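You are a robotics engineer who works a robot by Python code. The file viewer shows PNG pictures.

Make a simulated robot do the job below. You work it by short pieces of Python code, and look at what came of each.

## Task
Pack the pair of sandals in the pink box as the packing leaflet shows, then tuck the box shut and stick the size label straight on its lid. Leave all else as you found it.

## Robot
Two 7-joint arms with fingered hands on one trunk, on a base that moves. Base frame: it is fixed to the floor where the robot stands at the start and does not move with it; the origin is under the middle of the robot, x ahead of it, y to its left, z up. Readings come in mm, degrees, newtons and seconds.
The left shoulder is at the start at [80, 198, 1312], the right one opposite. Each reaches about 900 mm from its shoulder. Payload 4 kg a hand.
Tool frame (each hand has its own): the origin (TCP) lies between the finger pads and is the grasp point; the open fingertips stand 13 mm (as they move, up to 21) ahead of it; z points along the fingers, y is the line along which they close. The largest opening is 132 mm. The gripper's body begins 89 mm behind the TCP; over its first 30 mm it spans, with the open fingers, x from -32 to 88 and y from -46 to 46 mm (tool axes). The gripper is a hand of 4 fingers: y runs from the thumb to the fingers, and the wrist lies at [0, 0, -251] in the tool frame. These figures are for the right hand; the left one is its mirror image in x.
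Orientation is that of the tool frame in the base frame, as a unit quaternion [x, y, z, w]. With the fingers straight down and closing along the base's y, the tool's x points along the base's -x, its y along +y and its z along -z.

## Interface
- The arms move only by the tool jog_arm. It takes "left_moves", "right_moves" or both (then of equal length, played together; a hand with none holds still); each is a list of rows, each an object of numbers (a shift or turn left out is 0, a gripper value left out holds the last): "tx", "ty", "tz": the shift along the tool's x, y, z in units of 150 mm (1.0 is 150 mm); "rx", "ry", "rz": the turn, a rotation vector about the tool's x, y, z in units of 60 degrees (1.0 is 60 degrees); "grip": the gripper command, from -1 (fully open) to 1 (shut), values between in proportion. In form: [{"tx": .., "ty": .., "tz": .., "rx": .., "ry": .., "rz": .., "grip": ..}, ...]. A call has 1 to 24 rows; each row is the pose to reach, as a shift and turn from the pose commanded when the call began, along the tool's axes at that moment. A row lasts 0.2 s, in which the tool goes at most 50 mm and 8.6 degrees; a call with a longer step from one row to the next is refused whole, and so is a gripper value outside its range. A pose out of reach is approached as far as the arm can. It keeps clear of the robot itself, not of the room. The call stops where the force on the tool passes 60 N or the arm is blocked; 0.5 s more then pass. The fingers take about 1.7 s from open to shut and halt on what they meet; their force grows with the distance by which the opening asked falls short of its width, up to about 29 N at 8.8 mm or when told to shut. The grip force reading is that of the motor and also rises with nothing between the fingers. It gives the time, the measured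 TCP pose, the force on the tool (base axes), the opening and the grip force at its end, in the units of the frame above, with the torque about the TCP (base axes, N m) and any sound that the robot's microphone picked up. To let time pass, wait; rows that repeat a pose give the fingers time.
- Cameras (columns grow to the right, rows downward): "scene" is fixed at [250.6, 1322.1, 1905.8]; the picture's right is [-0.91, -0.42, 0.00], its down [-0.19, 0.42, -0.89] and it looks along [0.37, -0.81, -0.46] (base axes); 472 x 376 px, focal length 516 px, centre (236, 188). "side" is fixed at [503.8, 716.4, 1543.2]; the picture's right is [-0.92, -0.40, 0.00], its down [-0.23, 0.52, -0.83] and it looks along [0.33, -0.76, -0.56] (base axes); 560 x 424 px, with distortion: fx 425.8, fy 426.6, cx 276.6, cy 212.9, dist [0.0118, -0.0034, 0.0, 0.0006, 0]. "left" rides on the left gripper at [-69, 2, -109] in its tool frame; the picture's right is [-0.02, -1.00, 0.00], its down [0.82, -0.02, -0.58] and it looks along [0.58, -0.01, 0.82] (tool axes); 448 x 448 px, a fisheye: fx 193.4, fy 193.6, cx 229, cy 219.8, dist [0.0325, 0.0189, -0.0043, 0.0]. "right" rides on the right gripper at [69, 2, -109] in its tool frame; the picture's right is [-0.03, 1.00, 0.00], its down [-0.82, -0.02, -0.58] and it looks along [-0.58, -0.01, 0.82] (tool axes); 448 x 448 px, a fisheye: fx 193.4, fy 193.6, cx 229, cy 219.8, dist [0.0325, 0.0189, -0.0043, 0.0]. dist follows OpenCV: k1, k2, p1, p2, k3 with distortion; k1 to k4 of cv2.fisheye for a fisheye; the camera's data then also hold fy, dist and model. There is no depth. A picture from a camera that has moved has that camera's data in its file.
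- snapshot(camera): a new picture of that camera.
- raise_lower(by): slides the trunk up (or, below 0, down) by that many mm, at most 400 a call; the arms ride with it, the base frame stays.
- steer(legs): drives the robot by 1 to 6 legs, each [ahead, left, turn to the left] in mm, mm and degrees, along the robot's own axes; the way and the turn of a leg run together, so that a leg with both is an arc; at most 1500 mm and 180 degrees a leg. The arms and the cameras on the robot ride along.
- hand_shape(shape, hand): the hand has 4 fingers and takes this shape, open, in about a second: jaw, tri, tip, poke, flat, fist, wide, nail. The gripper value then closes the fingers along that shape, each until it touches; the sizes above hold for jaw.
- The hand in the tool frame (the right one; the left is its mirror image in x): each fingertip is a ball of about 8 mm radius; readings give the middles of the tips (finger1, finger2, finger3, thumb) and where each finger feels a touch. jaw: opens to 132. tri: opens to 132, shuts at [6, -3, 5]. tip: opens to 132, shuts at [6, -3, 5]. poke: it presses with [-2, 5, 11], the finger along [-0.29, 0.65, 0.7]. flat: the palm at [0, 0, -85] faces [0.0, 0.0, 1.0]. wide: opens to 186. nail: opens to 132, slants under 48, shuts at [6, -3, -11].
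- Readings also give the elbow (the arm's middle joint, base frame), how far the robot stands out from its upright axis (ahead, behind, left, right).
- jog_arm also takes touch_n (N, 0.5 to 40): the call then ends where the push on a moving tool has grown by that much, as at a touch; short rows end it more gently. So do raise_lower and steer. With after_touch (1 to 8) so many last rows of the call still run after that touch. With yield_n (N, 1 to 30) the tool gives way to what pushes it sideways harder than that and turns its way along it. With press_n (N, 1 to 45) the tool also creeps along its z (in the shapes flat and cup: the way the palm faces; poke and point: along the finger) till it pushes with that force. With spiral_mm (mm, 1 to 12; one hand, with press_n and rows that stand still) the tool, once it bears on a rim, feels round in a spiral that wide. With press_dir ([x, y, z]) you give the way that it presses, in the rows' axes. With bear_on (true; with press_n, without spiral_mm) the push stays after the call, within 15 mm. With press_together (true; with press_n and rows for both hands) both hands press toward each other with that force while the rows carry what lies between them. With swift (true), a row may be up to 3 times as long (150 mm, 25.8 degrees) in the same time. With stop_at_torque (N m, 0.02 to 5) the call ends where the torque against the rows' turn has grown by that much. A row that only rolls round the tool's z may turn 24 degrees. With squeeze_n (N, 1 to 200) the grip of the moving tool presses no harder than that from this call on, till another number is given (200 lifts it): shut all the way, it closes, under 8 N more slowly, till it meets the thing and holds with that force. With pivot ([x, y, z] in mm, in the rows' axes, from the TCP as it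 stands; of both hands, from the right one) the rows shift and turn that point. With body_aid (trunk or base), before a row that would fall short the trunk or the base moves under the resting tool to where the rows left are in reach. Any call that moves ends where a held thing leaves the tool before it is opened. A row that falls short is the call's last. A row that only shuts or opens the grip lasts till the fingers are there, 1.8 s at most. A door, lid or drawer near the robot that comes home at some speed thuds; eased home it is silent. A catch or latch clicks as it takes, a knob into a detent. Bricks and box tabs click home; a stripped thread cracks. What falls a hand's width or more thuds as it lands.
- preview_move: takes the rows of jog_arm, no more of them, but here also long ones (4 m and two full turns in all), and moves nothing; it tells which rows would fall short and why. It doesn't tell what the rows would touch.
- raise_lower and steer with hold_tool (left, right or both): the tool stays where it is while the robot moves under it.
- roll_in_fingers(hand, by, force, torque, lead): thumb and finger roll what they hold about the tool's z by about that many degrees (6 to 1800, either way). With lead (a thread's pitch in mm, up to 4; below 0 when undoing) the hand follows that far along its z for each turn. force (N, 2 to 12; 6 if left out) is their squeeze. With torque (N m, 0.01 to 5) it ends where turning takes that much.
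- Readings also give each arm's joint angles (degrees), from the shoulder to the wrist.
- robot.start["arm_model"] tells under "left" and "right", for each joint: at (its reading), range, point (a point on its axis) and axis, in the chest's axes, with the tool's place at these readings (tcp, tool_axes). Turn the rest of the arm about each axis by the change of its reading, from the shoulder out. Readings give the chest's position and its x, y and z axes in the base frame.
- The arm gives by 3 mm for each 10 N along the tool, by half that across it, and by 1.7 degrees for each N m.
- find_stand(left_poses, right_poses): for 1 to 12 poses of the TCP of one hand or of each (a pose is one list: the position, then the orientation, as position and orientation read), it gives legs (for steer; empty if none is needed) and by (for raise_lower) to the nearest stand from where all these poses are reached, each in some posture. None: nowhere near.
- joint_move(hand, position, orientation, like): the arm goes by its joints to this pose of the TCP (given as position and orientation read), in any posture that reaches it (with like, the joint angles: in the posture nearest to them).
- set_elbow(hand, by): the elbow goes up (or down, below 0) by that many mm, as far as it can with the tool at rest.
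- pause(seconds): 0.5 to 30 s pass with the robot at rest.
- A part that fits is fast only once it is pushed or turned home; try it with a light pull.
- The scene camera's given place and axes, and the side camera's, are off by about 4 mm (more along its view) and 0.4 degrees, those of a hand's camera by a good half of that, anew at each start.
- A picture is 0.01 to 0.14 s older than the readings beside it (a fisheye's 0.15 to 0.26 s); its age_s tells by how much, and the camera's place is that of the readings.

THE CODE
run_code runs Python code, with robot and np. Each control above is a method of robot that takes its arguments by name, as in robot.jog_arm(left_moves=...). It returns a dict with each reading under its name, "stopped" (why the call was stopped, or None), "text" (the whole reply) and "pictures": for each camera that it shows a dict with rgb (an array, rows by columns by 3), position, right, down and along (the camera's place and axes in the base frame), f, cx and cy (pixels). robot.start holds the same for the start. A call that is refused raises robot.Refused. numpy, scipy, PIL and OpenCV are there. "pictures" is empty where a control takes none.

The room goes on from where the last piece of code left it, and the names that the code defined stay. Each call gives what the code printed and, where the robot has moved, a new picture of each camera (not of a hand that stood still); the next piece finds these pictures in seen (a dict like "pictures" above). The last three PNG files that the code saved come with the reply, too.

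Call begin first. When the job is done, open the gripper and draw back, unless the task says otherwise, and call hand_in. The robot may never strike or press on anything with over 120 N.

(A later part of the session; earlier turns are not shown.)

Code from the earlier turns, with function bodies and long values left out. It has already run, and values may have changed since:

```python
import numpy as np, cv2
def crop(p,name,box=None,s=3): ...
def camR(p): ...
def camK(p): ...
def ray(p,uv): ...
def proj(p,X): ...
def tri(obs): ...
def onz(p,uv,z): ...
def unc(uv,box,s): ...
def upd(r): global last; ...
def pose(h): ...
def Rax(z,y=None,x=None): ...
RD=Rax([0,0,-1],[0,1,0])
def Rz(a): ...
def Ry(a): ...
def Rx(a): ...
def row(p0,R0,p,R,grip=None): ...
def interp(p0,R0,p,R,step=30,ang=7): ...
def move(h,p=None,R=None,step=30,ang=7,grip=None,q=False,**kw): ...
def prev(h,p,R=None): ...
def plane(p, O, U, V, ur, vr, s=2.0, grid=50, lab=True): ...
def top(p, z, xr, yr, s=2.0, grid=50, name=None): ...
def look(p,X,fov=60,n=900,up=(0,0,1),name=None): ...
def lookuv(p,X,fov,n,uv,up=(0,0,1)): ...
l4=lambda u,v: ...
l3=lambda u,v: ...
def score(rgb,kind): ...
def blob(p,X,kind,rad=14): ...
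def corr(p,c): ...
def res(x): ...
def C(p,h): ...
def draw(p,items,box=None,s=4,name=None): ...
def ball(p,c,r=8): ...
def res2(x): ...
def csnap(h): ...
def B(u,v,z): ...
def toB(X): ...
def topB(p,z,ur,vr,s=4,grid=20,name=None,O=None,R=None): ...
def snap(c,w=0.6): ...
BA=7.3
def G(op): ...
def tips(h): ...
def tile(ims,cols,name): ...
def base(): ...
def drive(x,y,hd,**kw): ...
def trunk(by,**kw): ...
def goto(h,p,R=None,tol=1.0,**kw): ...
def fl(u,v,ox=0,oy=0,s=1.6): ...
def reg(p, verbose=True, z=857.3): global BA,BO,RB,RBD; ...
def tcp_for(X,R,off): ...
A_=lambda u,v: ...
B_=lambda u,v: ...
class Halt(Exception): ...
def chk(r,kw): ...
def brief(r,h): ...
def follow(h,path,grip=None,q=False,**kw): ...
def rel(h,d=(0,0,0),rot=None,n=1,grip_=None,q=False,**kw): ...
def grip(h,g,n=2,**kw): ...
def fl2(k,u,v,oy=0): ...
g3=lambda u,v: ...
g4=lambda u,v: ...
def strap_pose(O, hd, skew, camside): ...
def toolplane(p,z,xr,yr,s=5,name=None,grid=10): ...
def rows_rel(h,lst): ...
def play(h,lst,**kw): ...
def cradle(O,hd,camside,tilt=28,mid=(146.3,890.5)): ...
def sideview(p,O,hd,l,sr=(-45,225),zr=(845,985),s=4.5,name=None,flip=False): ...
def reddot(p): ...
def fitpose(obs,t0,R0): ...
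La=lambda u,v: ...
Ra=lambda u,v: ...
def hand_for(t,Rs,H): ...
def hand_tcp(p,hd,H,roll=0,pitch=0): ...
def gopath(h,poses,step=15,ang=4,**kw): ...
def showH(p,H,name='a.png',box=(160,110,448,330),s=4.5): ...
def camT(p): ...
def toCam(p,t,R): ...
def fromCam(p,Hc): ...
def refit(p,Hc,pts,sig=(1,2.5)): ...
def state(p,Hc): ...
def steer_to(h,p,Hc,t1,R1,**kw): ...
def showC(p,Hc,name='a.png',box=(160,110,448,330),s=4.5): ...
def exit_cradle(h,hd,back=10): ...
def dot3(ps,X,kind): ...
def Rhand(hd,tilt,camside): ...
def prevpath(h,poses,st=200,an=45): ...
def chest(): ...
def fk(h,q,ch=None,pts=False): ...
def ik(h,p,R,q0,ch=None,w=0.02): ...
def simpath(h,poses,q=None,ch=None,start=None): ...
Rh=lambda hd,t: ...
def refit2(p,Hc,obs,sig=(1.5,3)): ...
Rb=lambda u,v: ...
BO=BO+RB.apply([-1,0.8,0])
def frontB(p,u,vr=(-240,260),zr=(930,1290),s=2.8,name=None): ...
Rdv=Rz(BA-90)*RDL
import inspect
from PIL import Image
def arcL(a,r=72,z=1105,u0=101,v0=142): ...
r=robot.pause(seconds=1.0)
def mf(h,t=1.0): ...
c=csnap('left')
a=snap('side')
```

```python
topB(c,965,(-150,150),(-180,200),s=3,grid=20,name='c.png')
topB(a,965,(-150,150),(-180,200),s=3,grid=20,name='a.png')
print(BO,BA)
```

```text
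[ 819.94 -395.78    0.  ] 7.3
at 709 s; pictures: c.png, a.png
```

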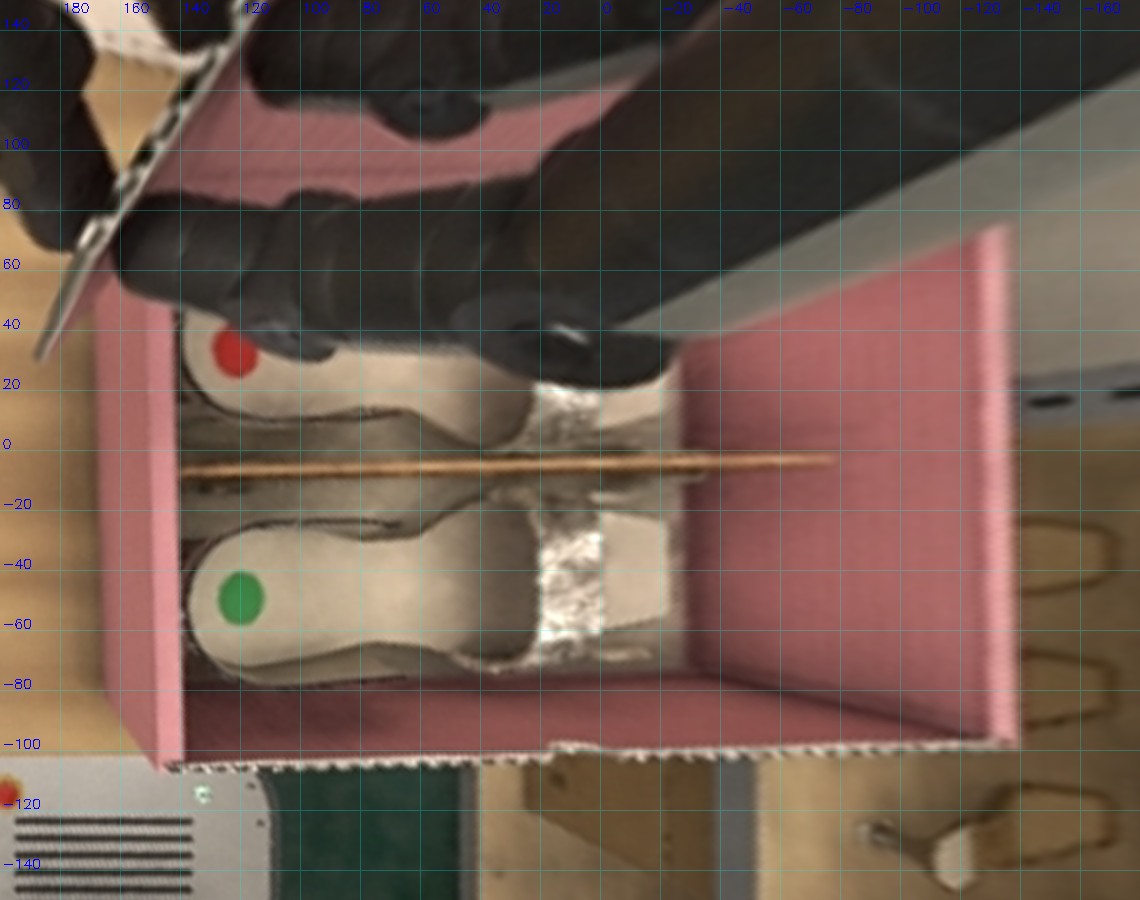

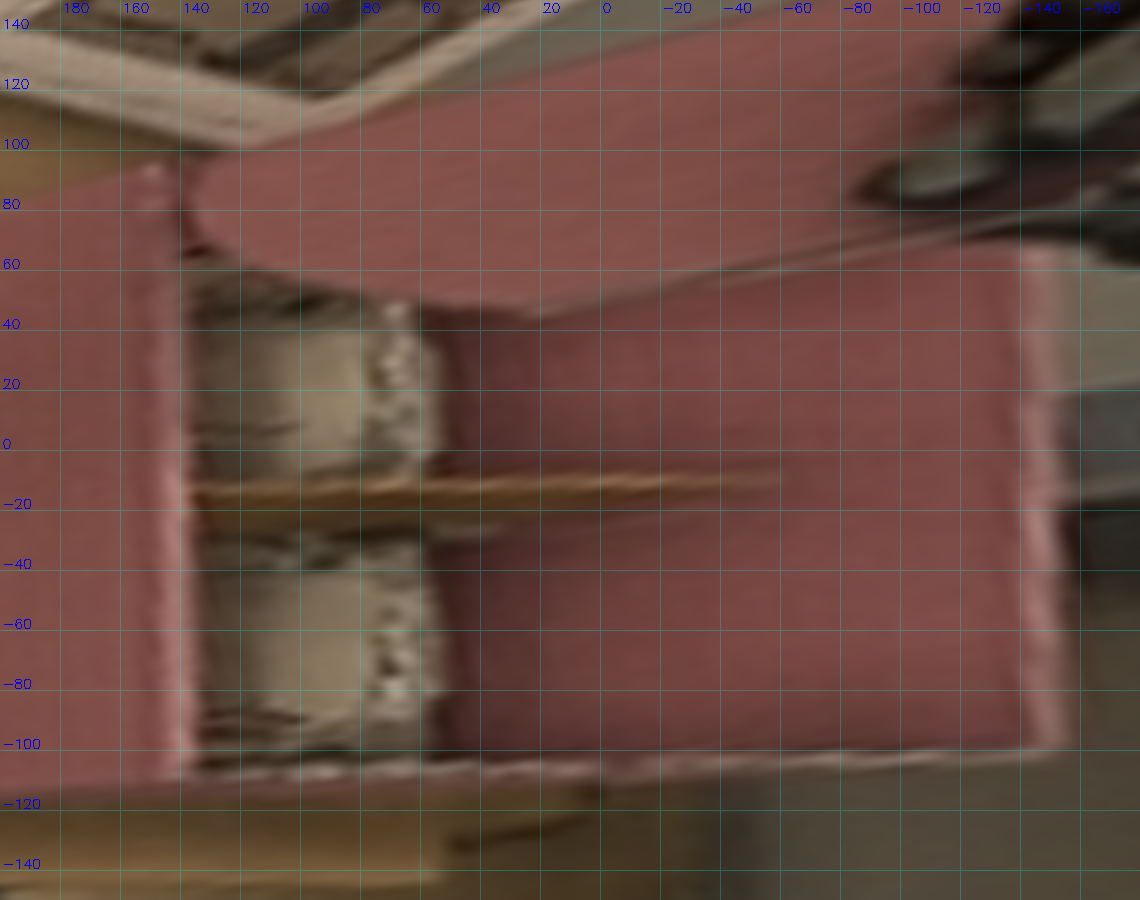

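```python
grip('left',G(15),n=3)
mf('left')
for a0,a1 in [(60,75),(75,90)]:
    gopath('left',[arcL(a,u0=97,v0=141) for a in np.arange(a0+3,a1+.1,3)],step=10,touch_n=4)
    mf('left')
c=csnap('left'); a=snap('side')
Image.fromarray(c['rgb']).resize((896,896)).save('c.png')
crop(a,'a.png',(240,40,420,230),5)
```

```text
left p [ 836.  -214.3 1106.1] z [-0.  0. -1.] y [-0.39 -0.92 -0.  ] F [0.1 1.3 0.1] M [ 0.   -0.01 -0.03] open 13.8 gf 0.0 
    touch [None, None, None, [-18.9, -8.1, 4.4]]
  mean [0.52, 0.99, -0.1] M [-0.03, 0.0, -0.04] op 13.6 touch [None, None, None, [-18.8, -6.9, 5.1]]
left p [ 825.9 -235.9 1104.7] z [ 0.  0. -1.] y [-0.12 -0.99 -0.  ] F [ 1.7  1.4 -0.2] M [ 0.01 -0.01 -0.02] open 15.2 gf 0.0 
    touch [None, None, [18.6, -4.8, 4.5], [-18.5, -7.9, 4.5]]
  mean [0.05, 1.43, 0.14] M [0.01, -0.03, -0.03] op 14.4 touch [None, None, None, [-18.9, -7.3, 5.3]]
left p [ 827.  -253.  1105.4] z [-0. -0. -1.] y [ 0.12 -0.99  0.  ] F [-0.8  1.6 -0.2] M [ 0.03 -0.01 -0.04] open 14.1 gf 0.1 
    touch [None, None, None, [-19.6, -7.1, 4.7]]
  mean [-0.33, 1.46, 0.16] M [0.04, 0.02, -0.01] op 14.2 touch [None, None, None, [-18.5, -6.4, 5.3]]
at 717 s; pictures: scene, left, side, c.png, a.png
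```

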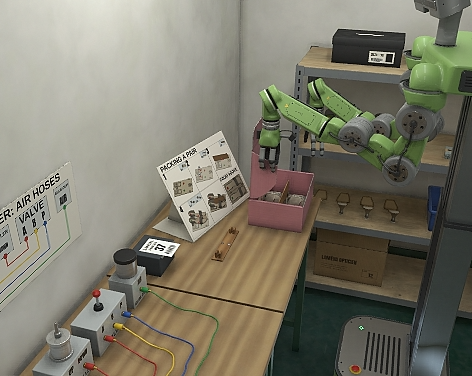

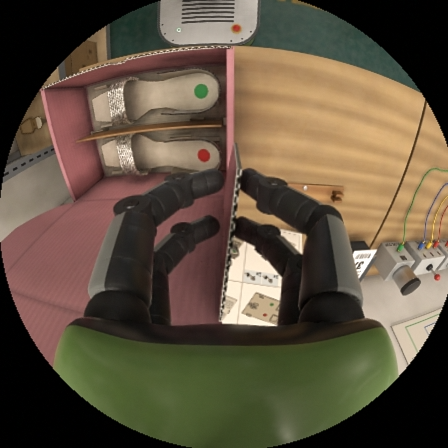

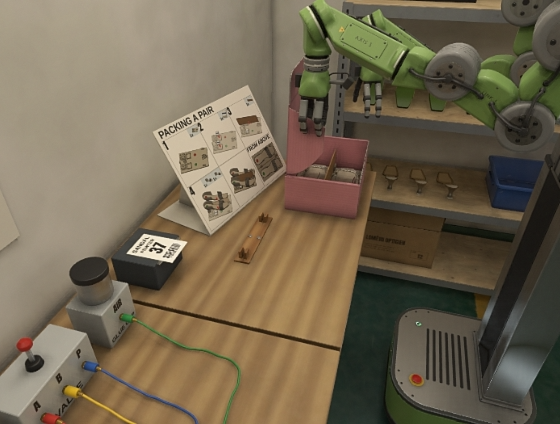

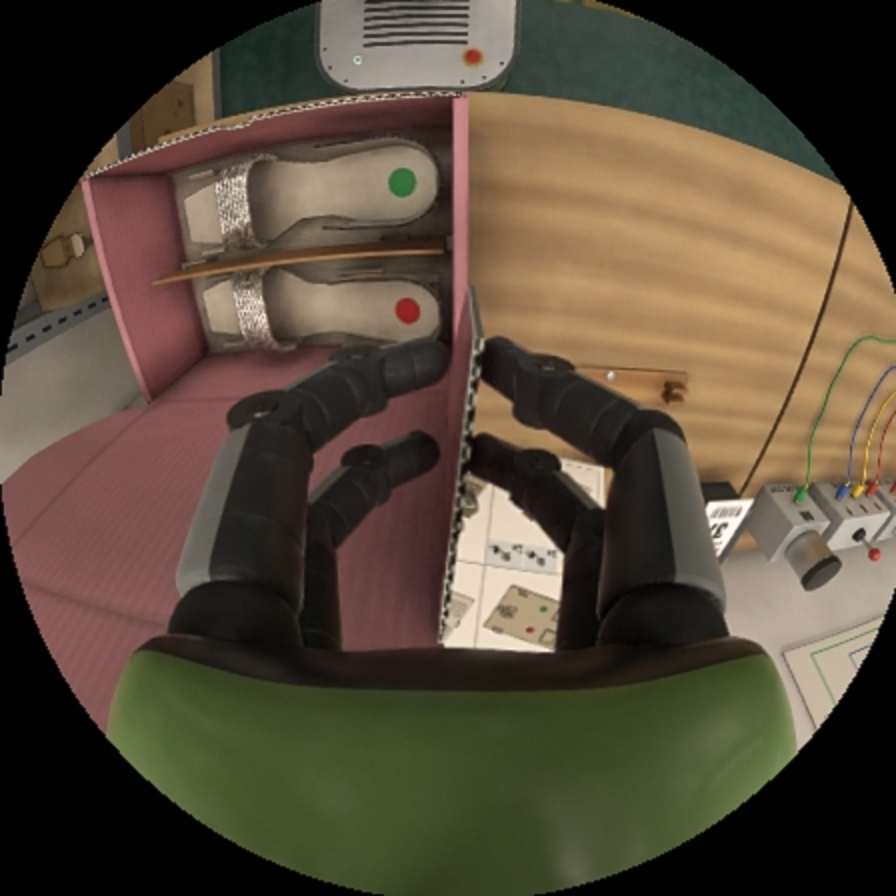

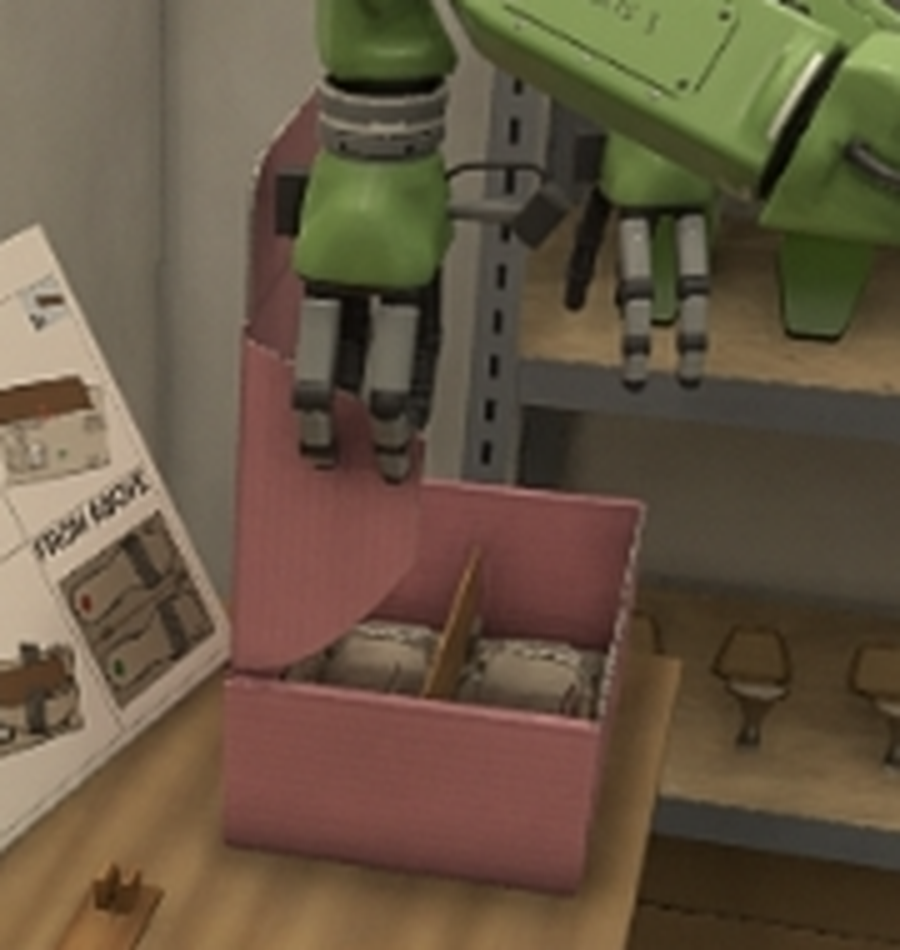

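```python
for a0,a1 in [(90,105),(105,120)]:
    gopath('left',[arcL(a,u0=97,v0=141) for a in np.arange(a0+3,a1+.1,3)],step=10,touch_n=4)
    mf('left')
c=csnap('left'); a=snap('side')
Image.fromarray(c['rgb']).resize((896,896)).save('c.png')
crop(a,'a.png',(240,40,420,230),5)
```

```text
left p [ 832.4 -269.6 1106. ] z [-0.    0.01 -1.  ] y [ 0.38 -0.92 -0.01] F [-0.2  1.7  0.7] M [ 0.   -0.03 -0.02] open 14.8 gf 0.1 
    touch [None, None, None, [-18.8, -7.4, 4.1]]
  mean [-0.07, 1.34, -0.03] M [-0.01, 0.03, -0.01] op 14.4 touch [None, None, [17.7, -3.9, 2.2], [-18.9, -6.9, 4.3]]
left p [ 840.3 -287.7 1103.4] z [ 0.   -0.01 -1.  ] y [ 0.6  -0.8   0.01] F [-0.3  1.4  0.2] M [0.04 0.   0.03] open 14.0 gf 0.0 
    touch [None, None, [18.4, -4.2, 3.7], [-18.6, -6.6, 4.1]]
  mean [-0.64, 1.7, 0.17] M [0.0, -0.02, 0.0] op 15.2 touch [None, None, [17.8, -4.0, 3.0], [-18.2, -7.8, 4.3]]
at 724 s; pictures: scene, left, side, c.png, a.png
```

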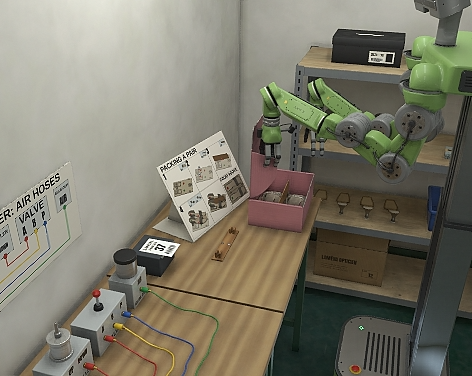

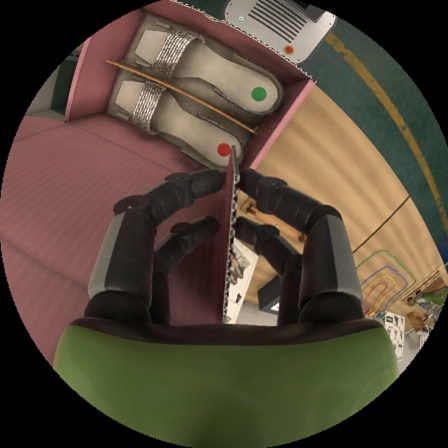

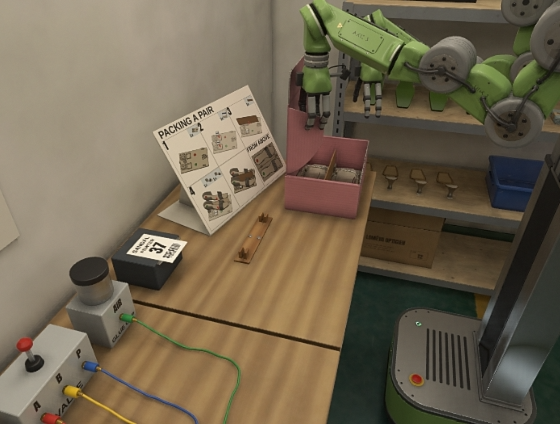

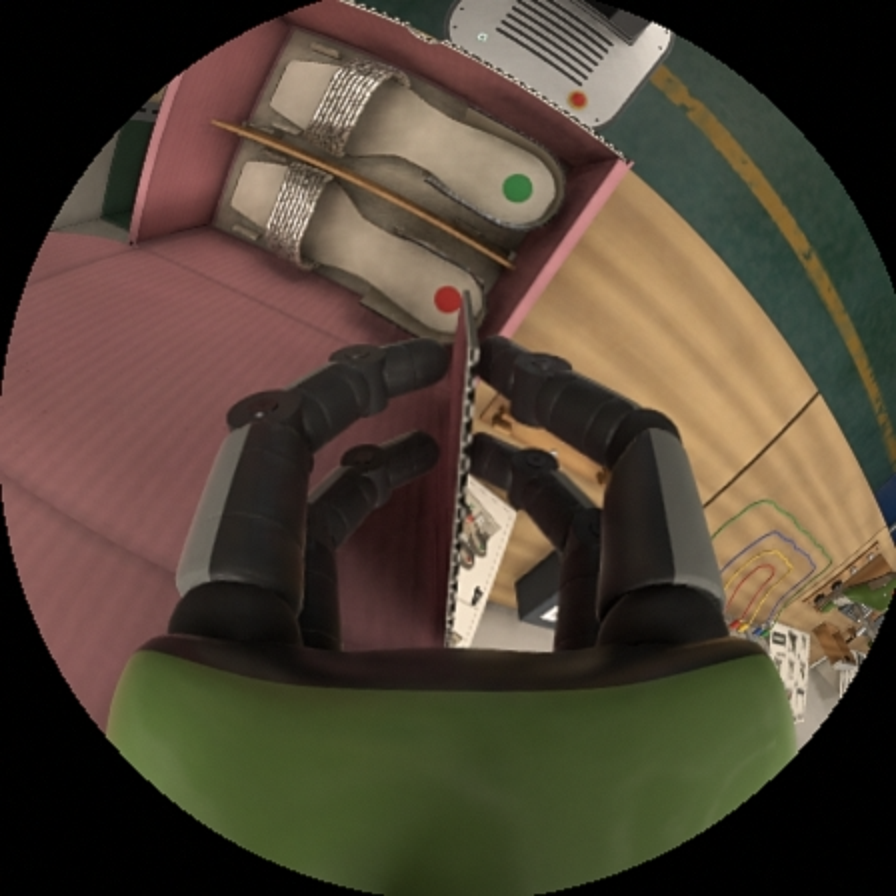

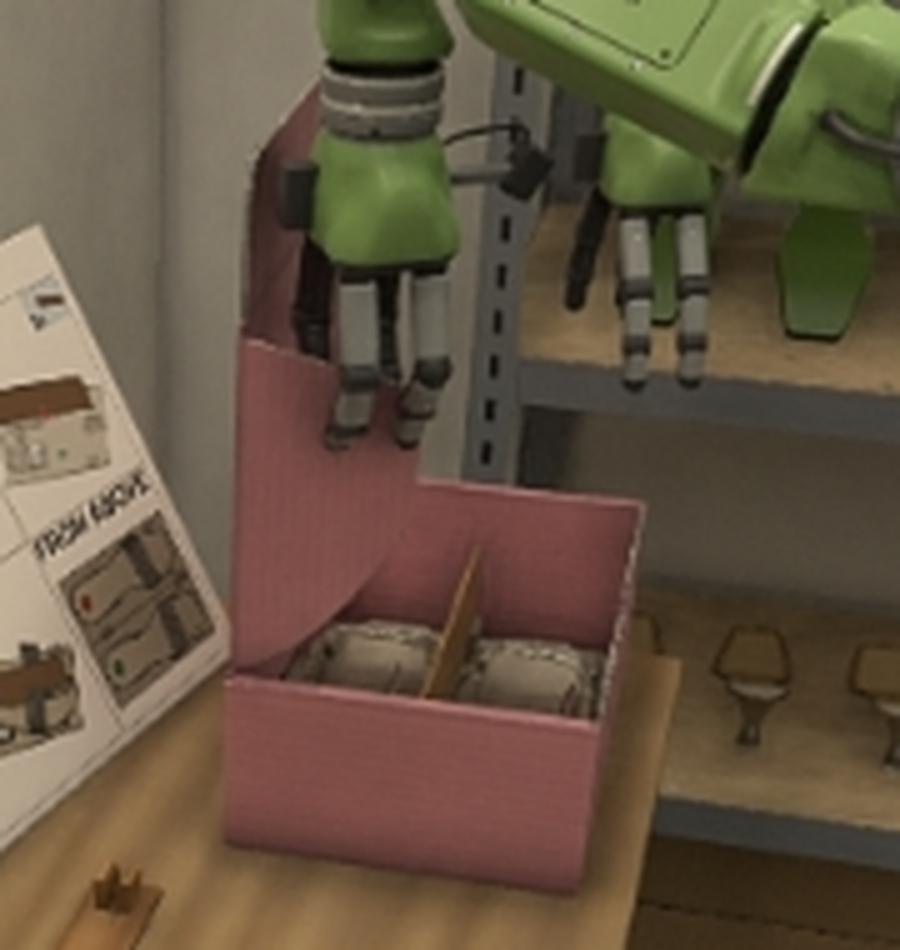

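```python
grip('left',G(24),n=3)
for aa in [114,108,102,96,90,84,78,72,66,60]:
    gopath('left',[arcL(aa,u0=97,v0=141)],step=10,touch_n=4)
    r=mf('left',0.6)
    print(aa)
    if all(t is None for t in r['left_touch']): break
c=csnap('left'); a=snap('side')
Image.fromarray(c['rgb']).resize((896,896)).save('c.png')
crop(a,'a.png',(240,40,420,230),5)
```

```text
left p [ 840.3 -288.  1103.7] z [ 0. -0. -1.] y [ 0.6 -0.8  0. ] F [-0.2  0.8  0.4] M [ 0.    0.   -0.03] open 24.7 gf 0.1 
    touch [None, None, None, [-18.6, -14.7, 6.8]]
left p [ 836.2 -280.6 1104.4] z [ 0. -0. -1.] y [ 0.52 -0.86  0.  ] F [0.4 0.3 0. ] M [ 0.   -0.01  0.  ] open 23.5 gf 0.0 
    touch [None, None, None, [-18.6, -13.4, 5.0]]
  mean [0.09, 0.14, -0.4] M [-0.03, -0.02, 0.02] op 26.0 touch [None, None, None, [-19.3, -13.5, 5.5]]
114
left p [ 832.9 -274.3 1105.8] z [-0. -0. -1.] y [ 0.42 -0.91 -0.  ] F [-0.5  1.   0.5] M [-0.02 -0.01 -0.02] open 24.7 gf 0.1 
    touch [None, None, None, [-20.1, -12.9, 5.3]]
  mean [-0.17, 0.28, 0.66] M [0.01, 0.01, 0.01] op 22.8 touch [None, None, None, [-18.6, -13.3, 6.0]]
108
left p [ 830.8 -267.7 1105. ] z [ 0.  0. -1.] y [ 0.34 -0.94 -0.  ] F [ 0.  -0.2  0.2] M [-0.01  0.   -0.01] open 24.9 gf 0.1 
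  mean [-0.12, 0.22, 0.0] M [0.0, -0.03, 0.01] op 24.9 touch None
102
Traceback (most recent call last):
  File "code114", line 6, in <module>
    if all(t is None for t in r['left_touch']): break
                              ~^^^^^^^^^^^^^^
KeyError: 'left_touch'
at 729 s; pictures: scene, left, side
```

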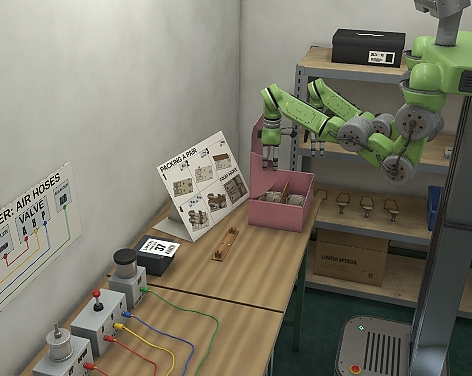

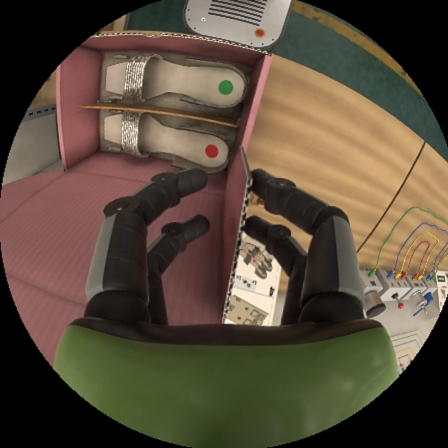

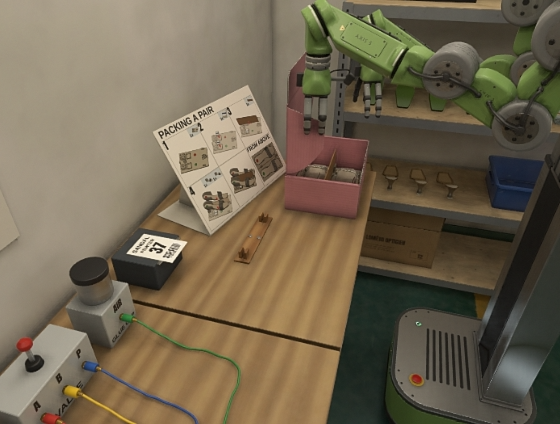

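```python
gopath('left',[arcL(96,u0=97,v0=141)],step=10,touch_n=4)
grip('left',G(36),n=3)
mf('left',2)
c=csnap('left'); a=snap('side')
Image.fromarray(c['rgb']).resize((896,896)).save('c.png')
topB(c,965,(-150,150),(-180,200),s=3,grid=20,name='b.png')
topB(c,1125,(-30,130),(60,200),s=6,grid=10,name='a.png')
```

```text
left p [ 828.6 -260.8 1105.4] z [ 0.  0. -1.] y [ 0.23 -0.97 -0.  ] F [-1.1 -0.3 -0.2] M [-0.02  0.01 -0.01] open 24.9 gf 0.1 
left p [ 828.8 -261.3 1105.3] z [ 0.  0. -1.] y [ 0.23 -0.97 -0.  ] F [ 0.2 -0.1  0.4] M [-0.02  0.   -0.02] open 36.5 gf 0.0 
  mean [-0.05, -0.02, 0.02] M [0.0, -0.01, -0.02] op 36.5 touch None
at 734 s; pictures: scene, left, side, c.png, b.png, a.png
```

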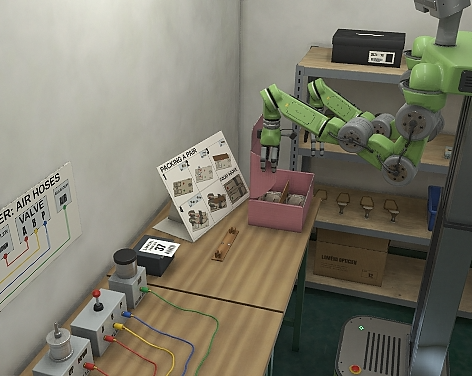

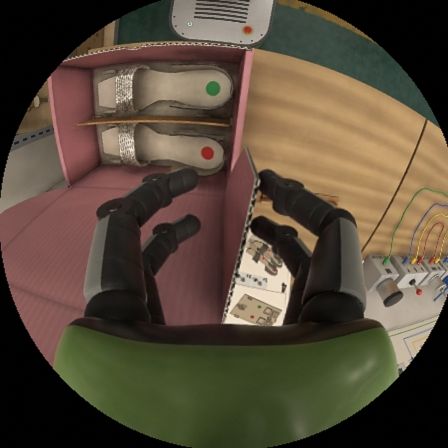

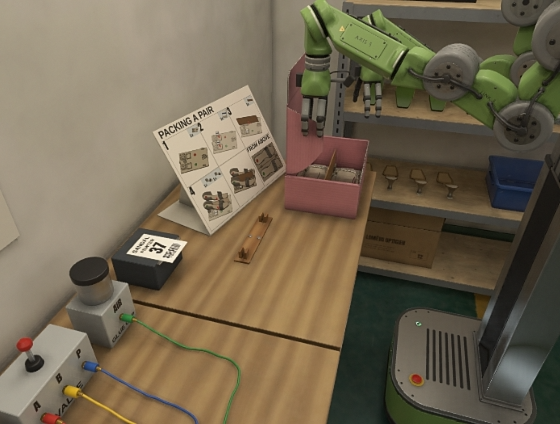

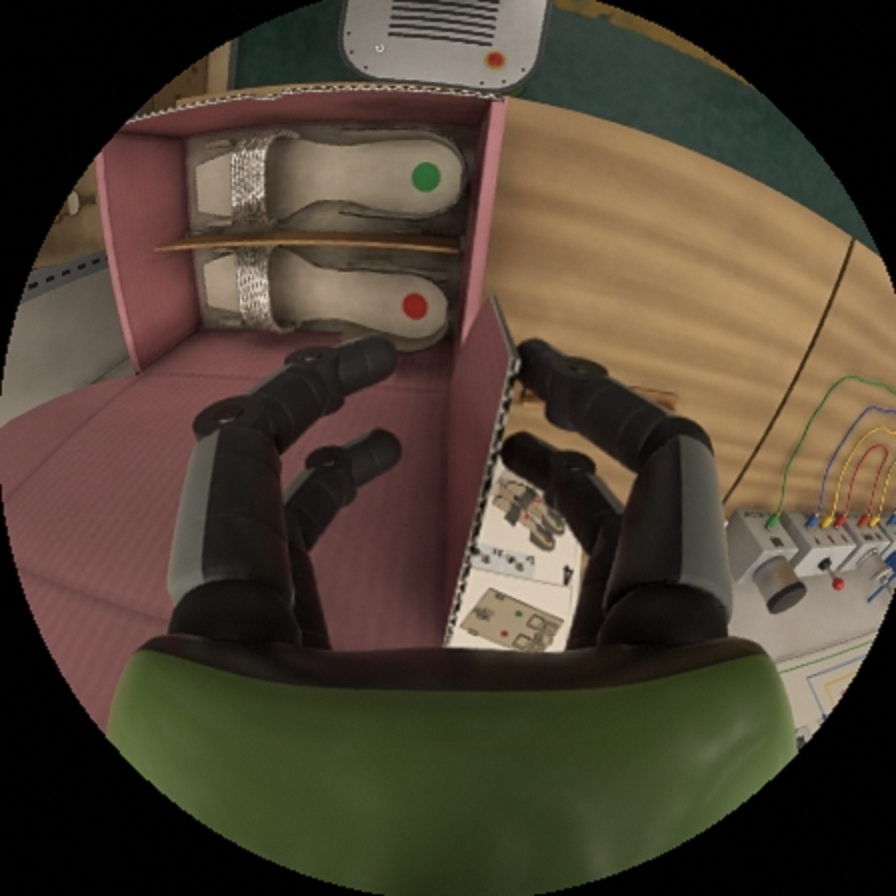

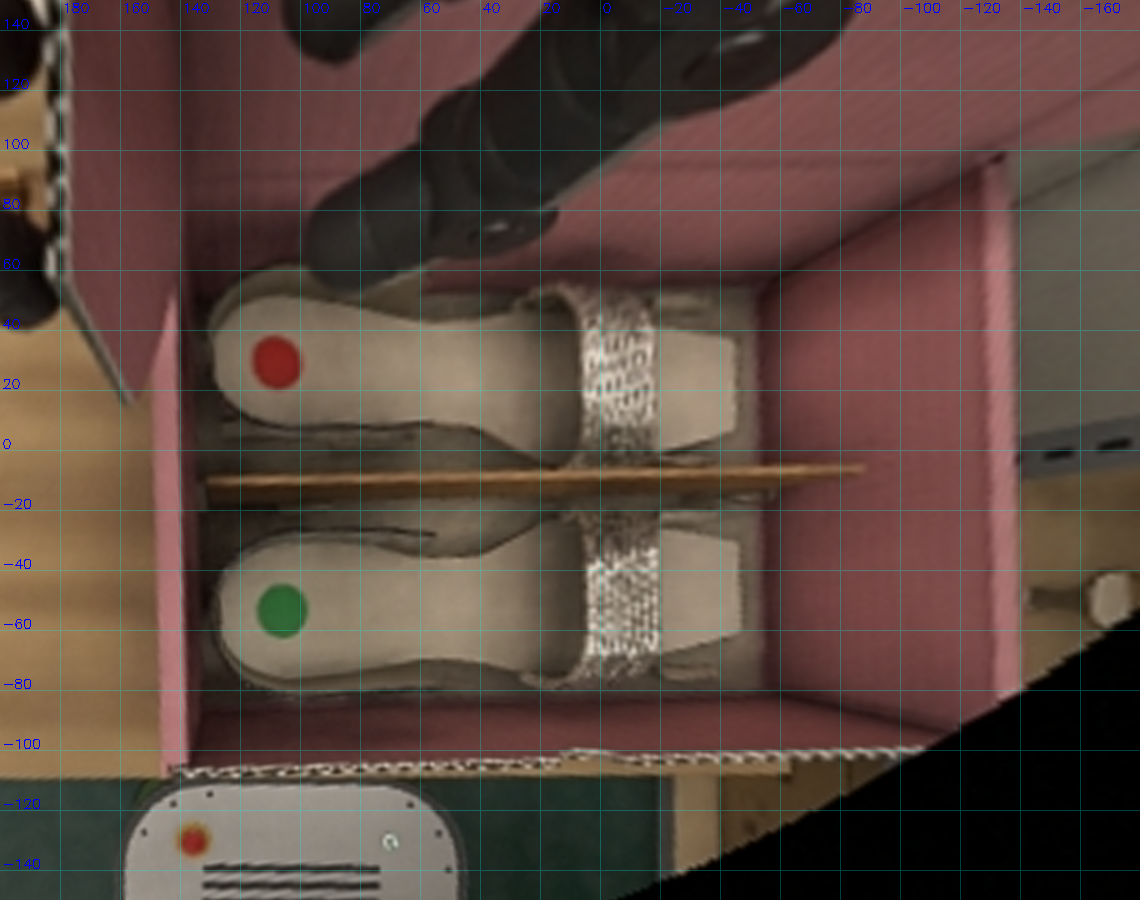

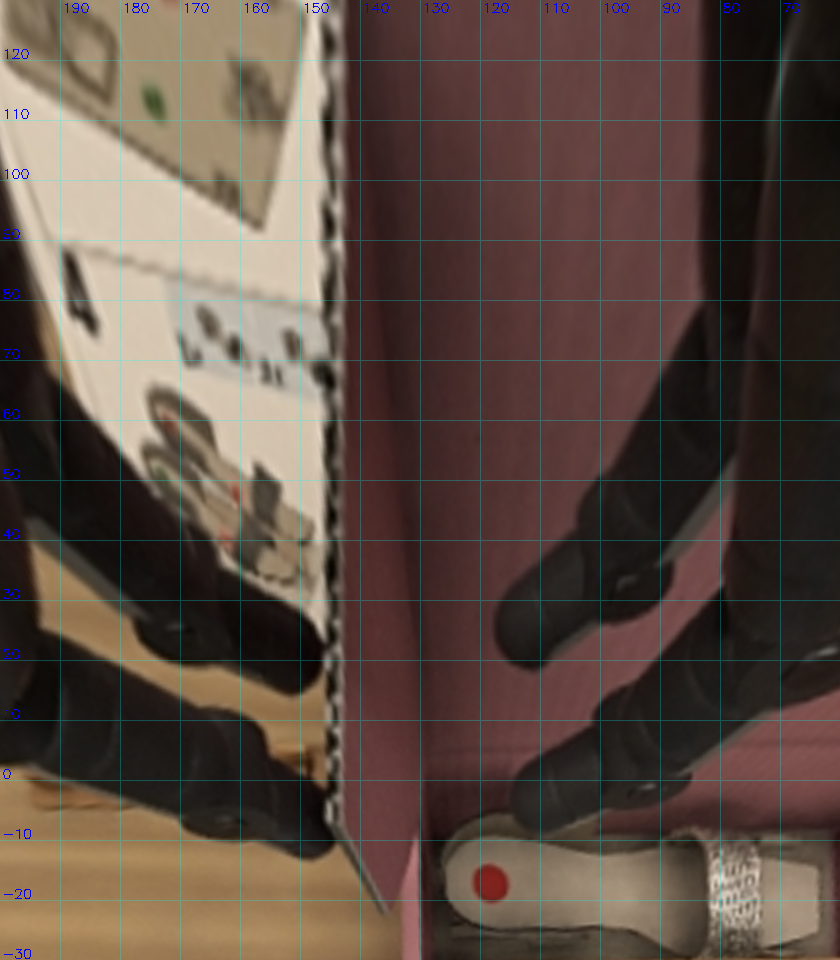

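```python
gopath('left',[arcL(87,u0=97,v0=141)],step=10,touch_n=4)
mf('left',1)
c=csnap('left')
i1=topB(c,1125,(-30,130),(110,180),s=6,grid=10,name='a.png')
mf('left',8)
c=csnap('left')
i2=topB(c,1125,(-30,130),(110,180),s=6,grid=10,name='b.png')
tile([Image.open('a.png').copy(),Image.open('b.png').copy()],2,'a.png')
Image.fromarray(c['rgb']).resize((896,896)).save('b.png')
```

```text
left p [ 825.3 -247.4 1104.1] z [ 0. -0. -1.] y [ 0.06 -1.    0.  ] F [-0.4  0.5  0.9] M [-0.01  0.01 -0.02] open 36.5 gf 0.1 
  mean [-0.03, 0.08, 0.05] M [0.01, -0.01, 0.0] op 36.5 touch None
  mean [-0.1, 0.06, 0.04] M [0.0, -0.01, 0.03] op 36.5 touch None
Traceback (most recent call last):
  File "code116", line 8, in <module>
    tile([Image.open('a.png').copy(),Image.open('b.png').copy()],2,'a.png')
    ~~~~^^^^^^^^^^^^^^^^^^^^^^^^^^^^^^^^^^^^^^^^^^^^^^^^^^^^^^^^^^^^^^^^^^^
  File "code22", line 3, in tile
    h=min(i.shape[0] for i in ims);w=min(i.shape[1] for i in ims);ims=[i[:h,:w] for i in ims]
  File "code22", line 3, in <genexpr>
    h=min(i.shape[0] for i in ims);w=min(i.shape[1] for i in ims);ims=[i[:h,:w] for i in ims]
          ^^^^^^^
AttributeError: 'Image' object has no attribute 'shape'. Did you mean: 'save'?
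at 746 s; pictures: scene, left, side, a.png, b.png
```

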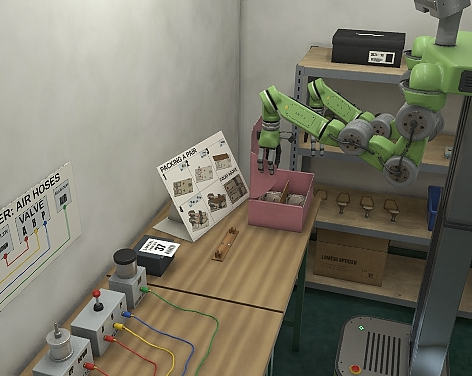

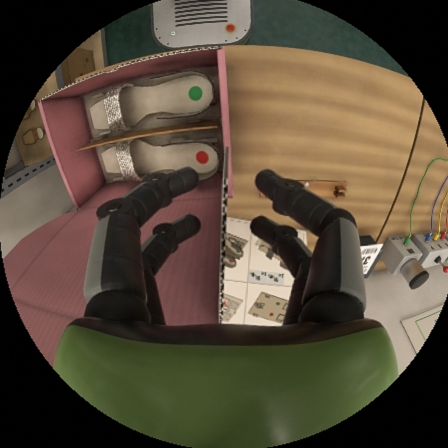

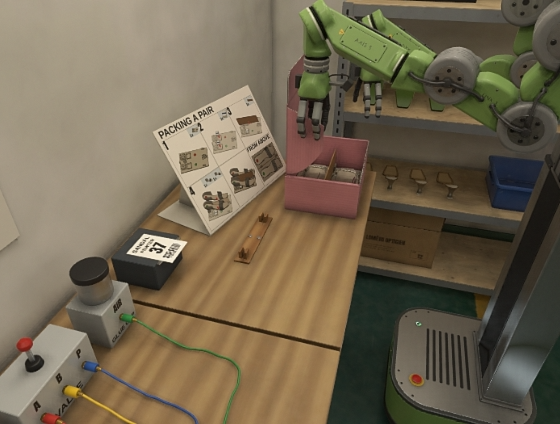

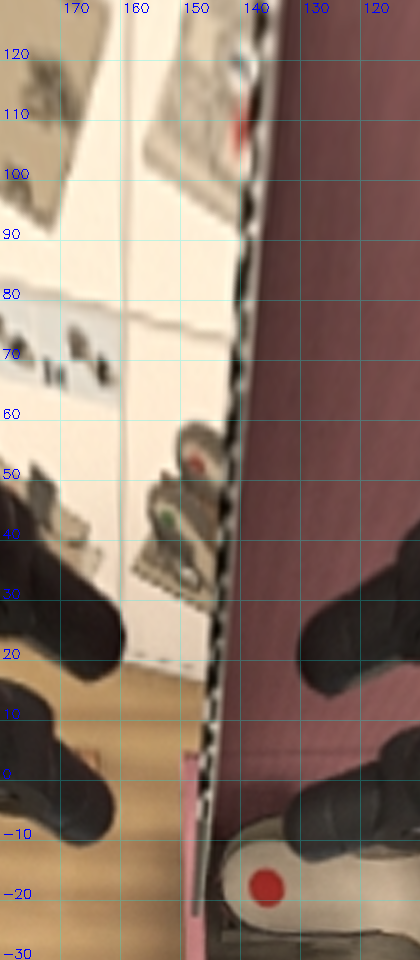

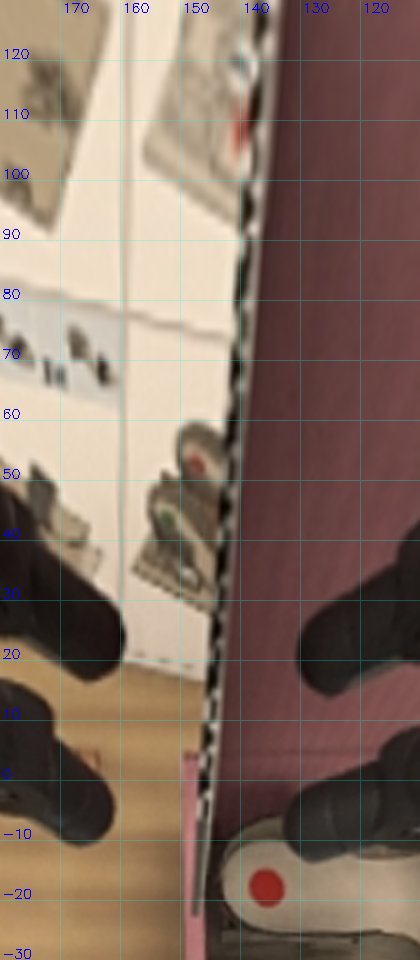

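```python
grip('left',G(15),n=3)
gopath('left',[arcL(a,u0=97,v0=141) for a in np.arange(90,127.1,3.7)],step=10,touch_n=4)
mf('left')
a=snap('side'); crop(a,'c.png',(240,40,420,230),5)
gopath('left',[arcL(a,u0=97,v0=141) for a in np.arange(123,104,-3)],step=10)
grip('left',G(36),n=3)
gopath('left',[arcL(a,u0=96,v0=139) for a in [100,96,93]],step=10)
mf('left')
c=csnap('left')
topB(c,1125,(-30,130),(100,180),s=6,grid=10,name='a.png')
topB(c,965,(-150,150),(-180,200),s=3,grid=20,name='b.png')
```

```text
left p [ 825.4 -247.7 1104.2] z [ 0. -0. -1.] y [ 0.07 -1.    0.  ] F [-0.9  0.  -0.2] M [0.05 0.02 0.02] open 15.0 gf 0.1 
left p [ 847.1 -295.4 1104.9] z [-0.01  0.   -1.  ] y [ 0.7  -0.72 -0.01] F [-0.8  1.8  0.5] M [ 0.   -0.02 -0.04] open 15.0 gf 0.1 
    touch [None, None, None, [-18.0, -7.9, 4.7]]
  mean [-0.56, 0.79, -0.06] M [0.01, 0.02, -0.02] op 15.2 touch [None, None, None, [-19.4, -8.6, 4.7]]
left p [ 831.6 -270.3 1104.9] z [ 0. -0. -1.] y [ 0.38 -0.92  0.  ] F [-0.5 -0.3  0.4] M [-0.02  0.02 -0.01] open 14.7 gf 0.2 
left p [ 831.7 -270.6 1104.9] z [ 0. -0. -1.] y [ 0.38 -0.92  0.  ] F [ 0.4 -0.5  0.4] M [ 0.02 -0.04 -0.01] open 36.5 gf 0.1 
left p [ 827.1 -258.3 1105. ] z [ 0.01 -0.   -1.  ] y [ 0.18 -0.98  0.  ] F [-0.5 -0.7 -0.3] M [-0.03 -0.03  0.03] open 36.5 gf 0.1 
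  mean [0.33, 0.37, -0.15] M [0.0, 0.0, -0.03] op 36.5 touch None
at 757 s; pictures: scene, left, side, c.png, a.png, b.png
```

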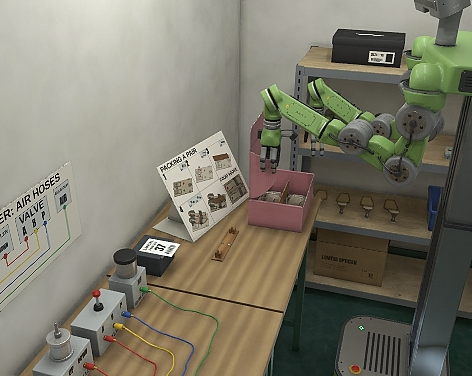

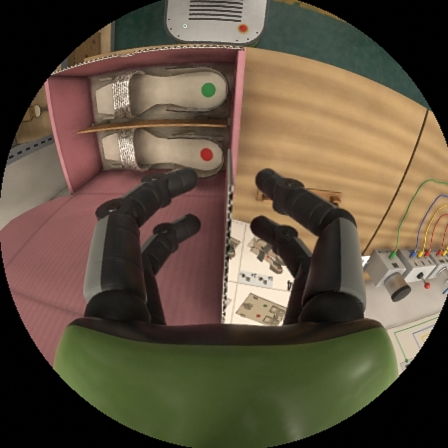

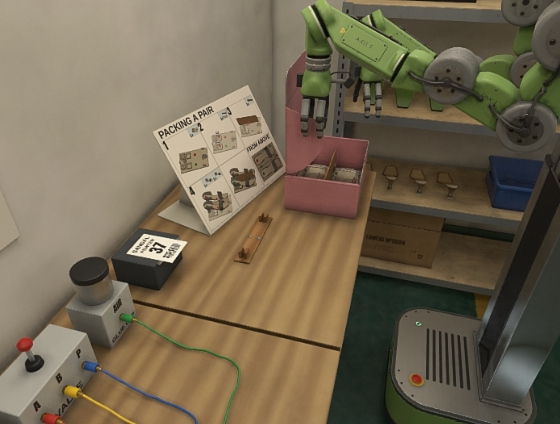

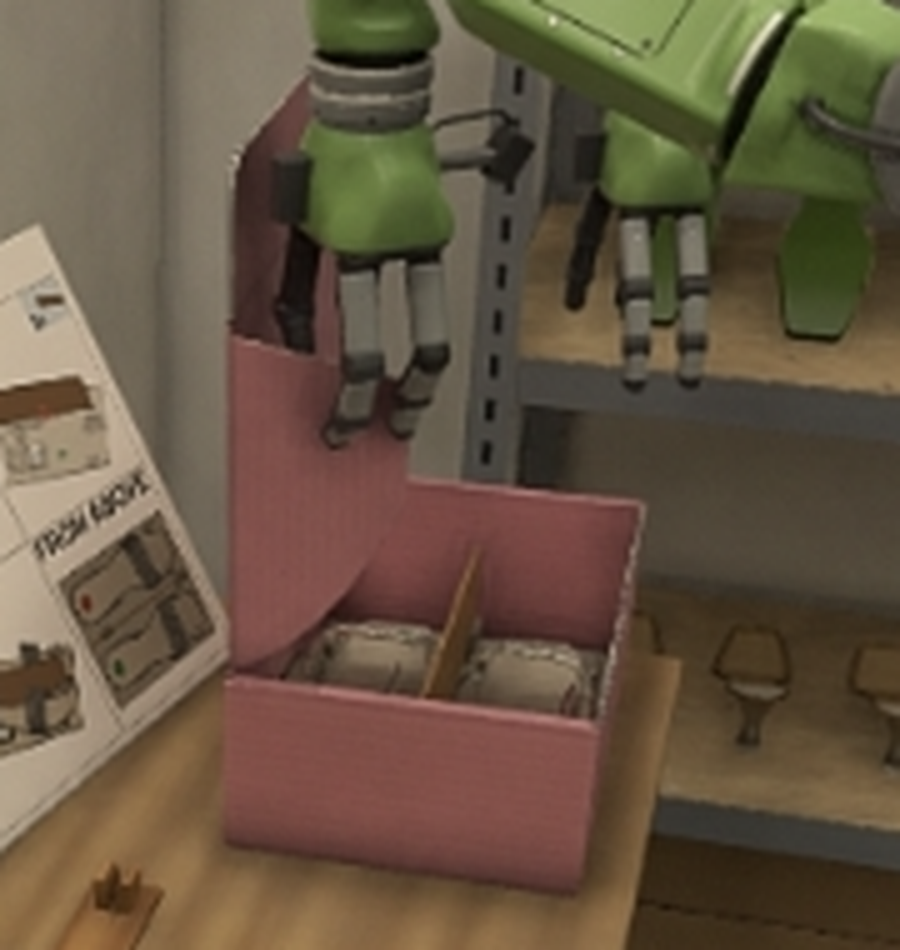

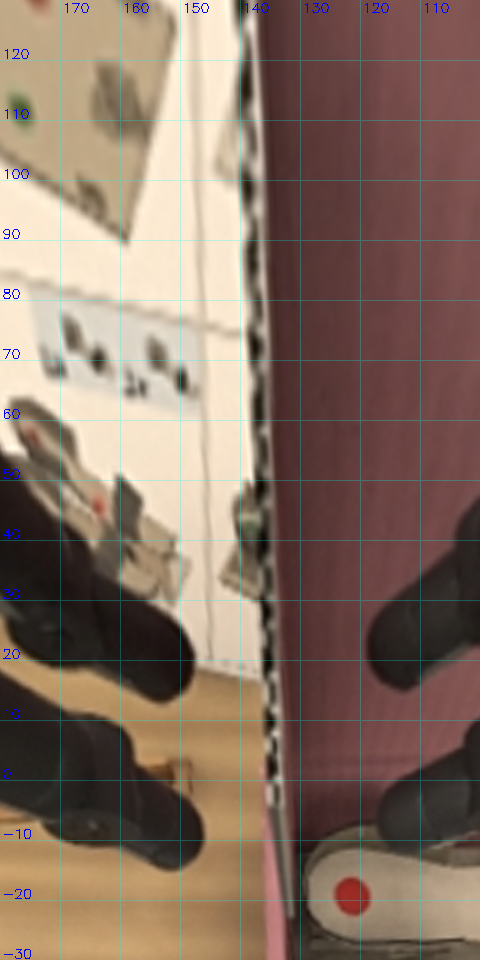

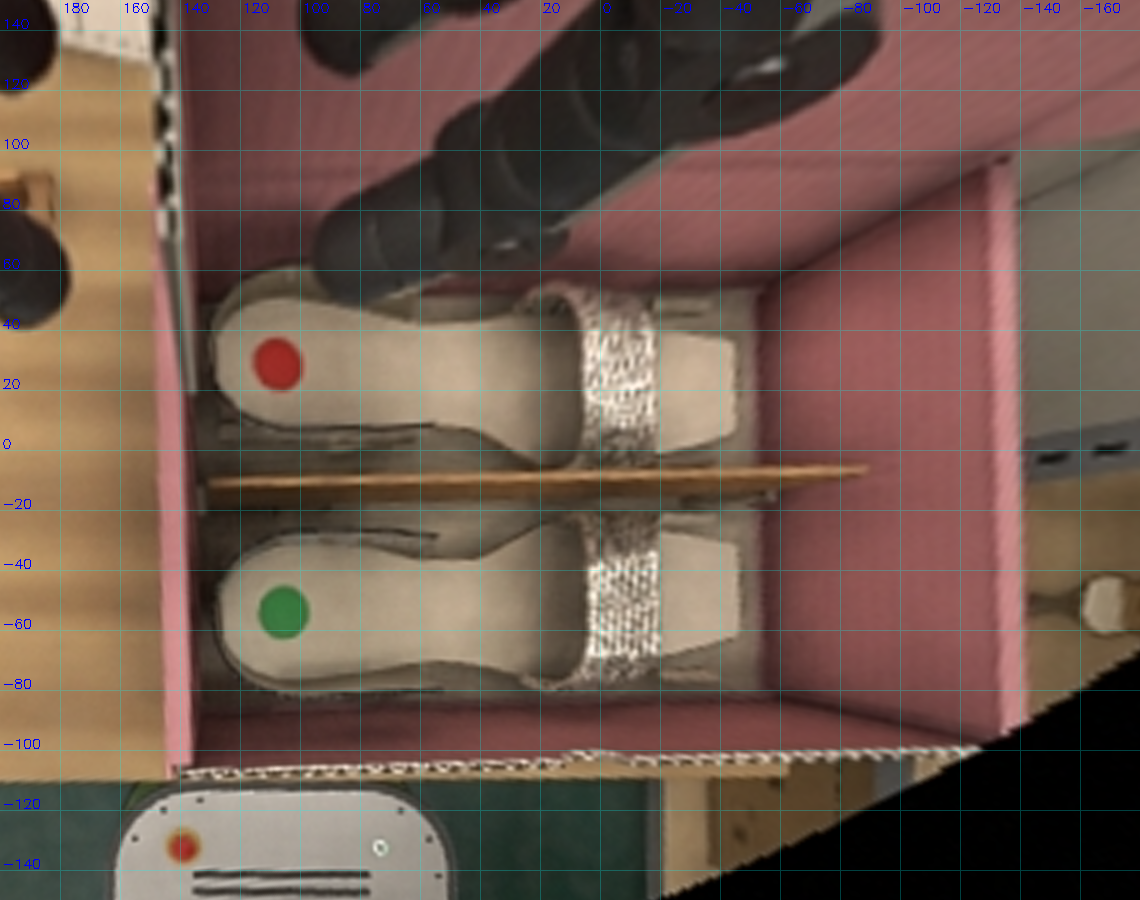

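```python
pL,RL=pose('left')
gopath('left',[(pL+np.array([-25,-3,50]),RL)],step=15,touch_n=4)
gopath('left',[(pL+np.array([-25,120,70]),RL)],step=30)
newO=B(-4.8,4.7,0); BO=np.array([newO[0],newO[1],0.]); BA=9.05; RB=Rz(BA)
print(BO,B(0,0,0),B(100,0,0),toB(B(100,20,0)))
Rdr=Rz(BA+90)*RD
def arcR(a,r=72,z=1105,u0=100,v0=-131.5):
    return (B(u0-r*np.sin(np.radians(a)),v0-r*np.cos(np.radians(a)),z),Rz(-a)*Rdr)
print(pose('right'))
print(prevpath('right',[(B(60,-320,1100),Rz(BA+60)*RD),(B(100,-300,1100),Rdr)]+[arcR(a) for a in range(0,131,10)]))
```

```text
left p [ 810.9 -259.  1138.9] z [ 0.01  0.   -1.  ] y [ 0.18 -0.98  0.  ] F [ 0.2  0.4 -0.7] M [ 0.02 -0.01  0.  ] open 36.5 gf 0.1 
    ['left hand out of reach, approached as far as the arm can: row 3 (row 3: joint 3, 6 at its end (1 is at the shoulder); short by 5.0 mm and 0.0 degrees)']
Traceback (most recent call last):
  File "code118", line 2, in <module>
    gopath('left',[(pL+np.array([-25,-3,50]),RL)],step=15,touch_n=4)
    ~~~~~~^^^^^^^^^^^^^^^^^^^^^^^^^^^^^^^^^^^^^^^^^^^^^^^^^^^^^^^^^^
  File "code76", line 18, in gopath
    return follow(h,path,**kw)
  File "code39", line 19, in follow
    chk(r,kw)
    ~~~^^^^^^
  File "code39", line 5, in chk
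    raise Halt(r['stopped'] or [l for l in r['text'].split('\n') if 'out of reach' in l])
Halt: ['left hand out of reach, approached as far as the arm can: row 3 (row 3: joint 3, 6 at its end (1 is at the shoulder); short by 5.0 mm and 0.0 degrees)']
at 759 s; pictures: scene, left, side
```

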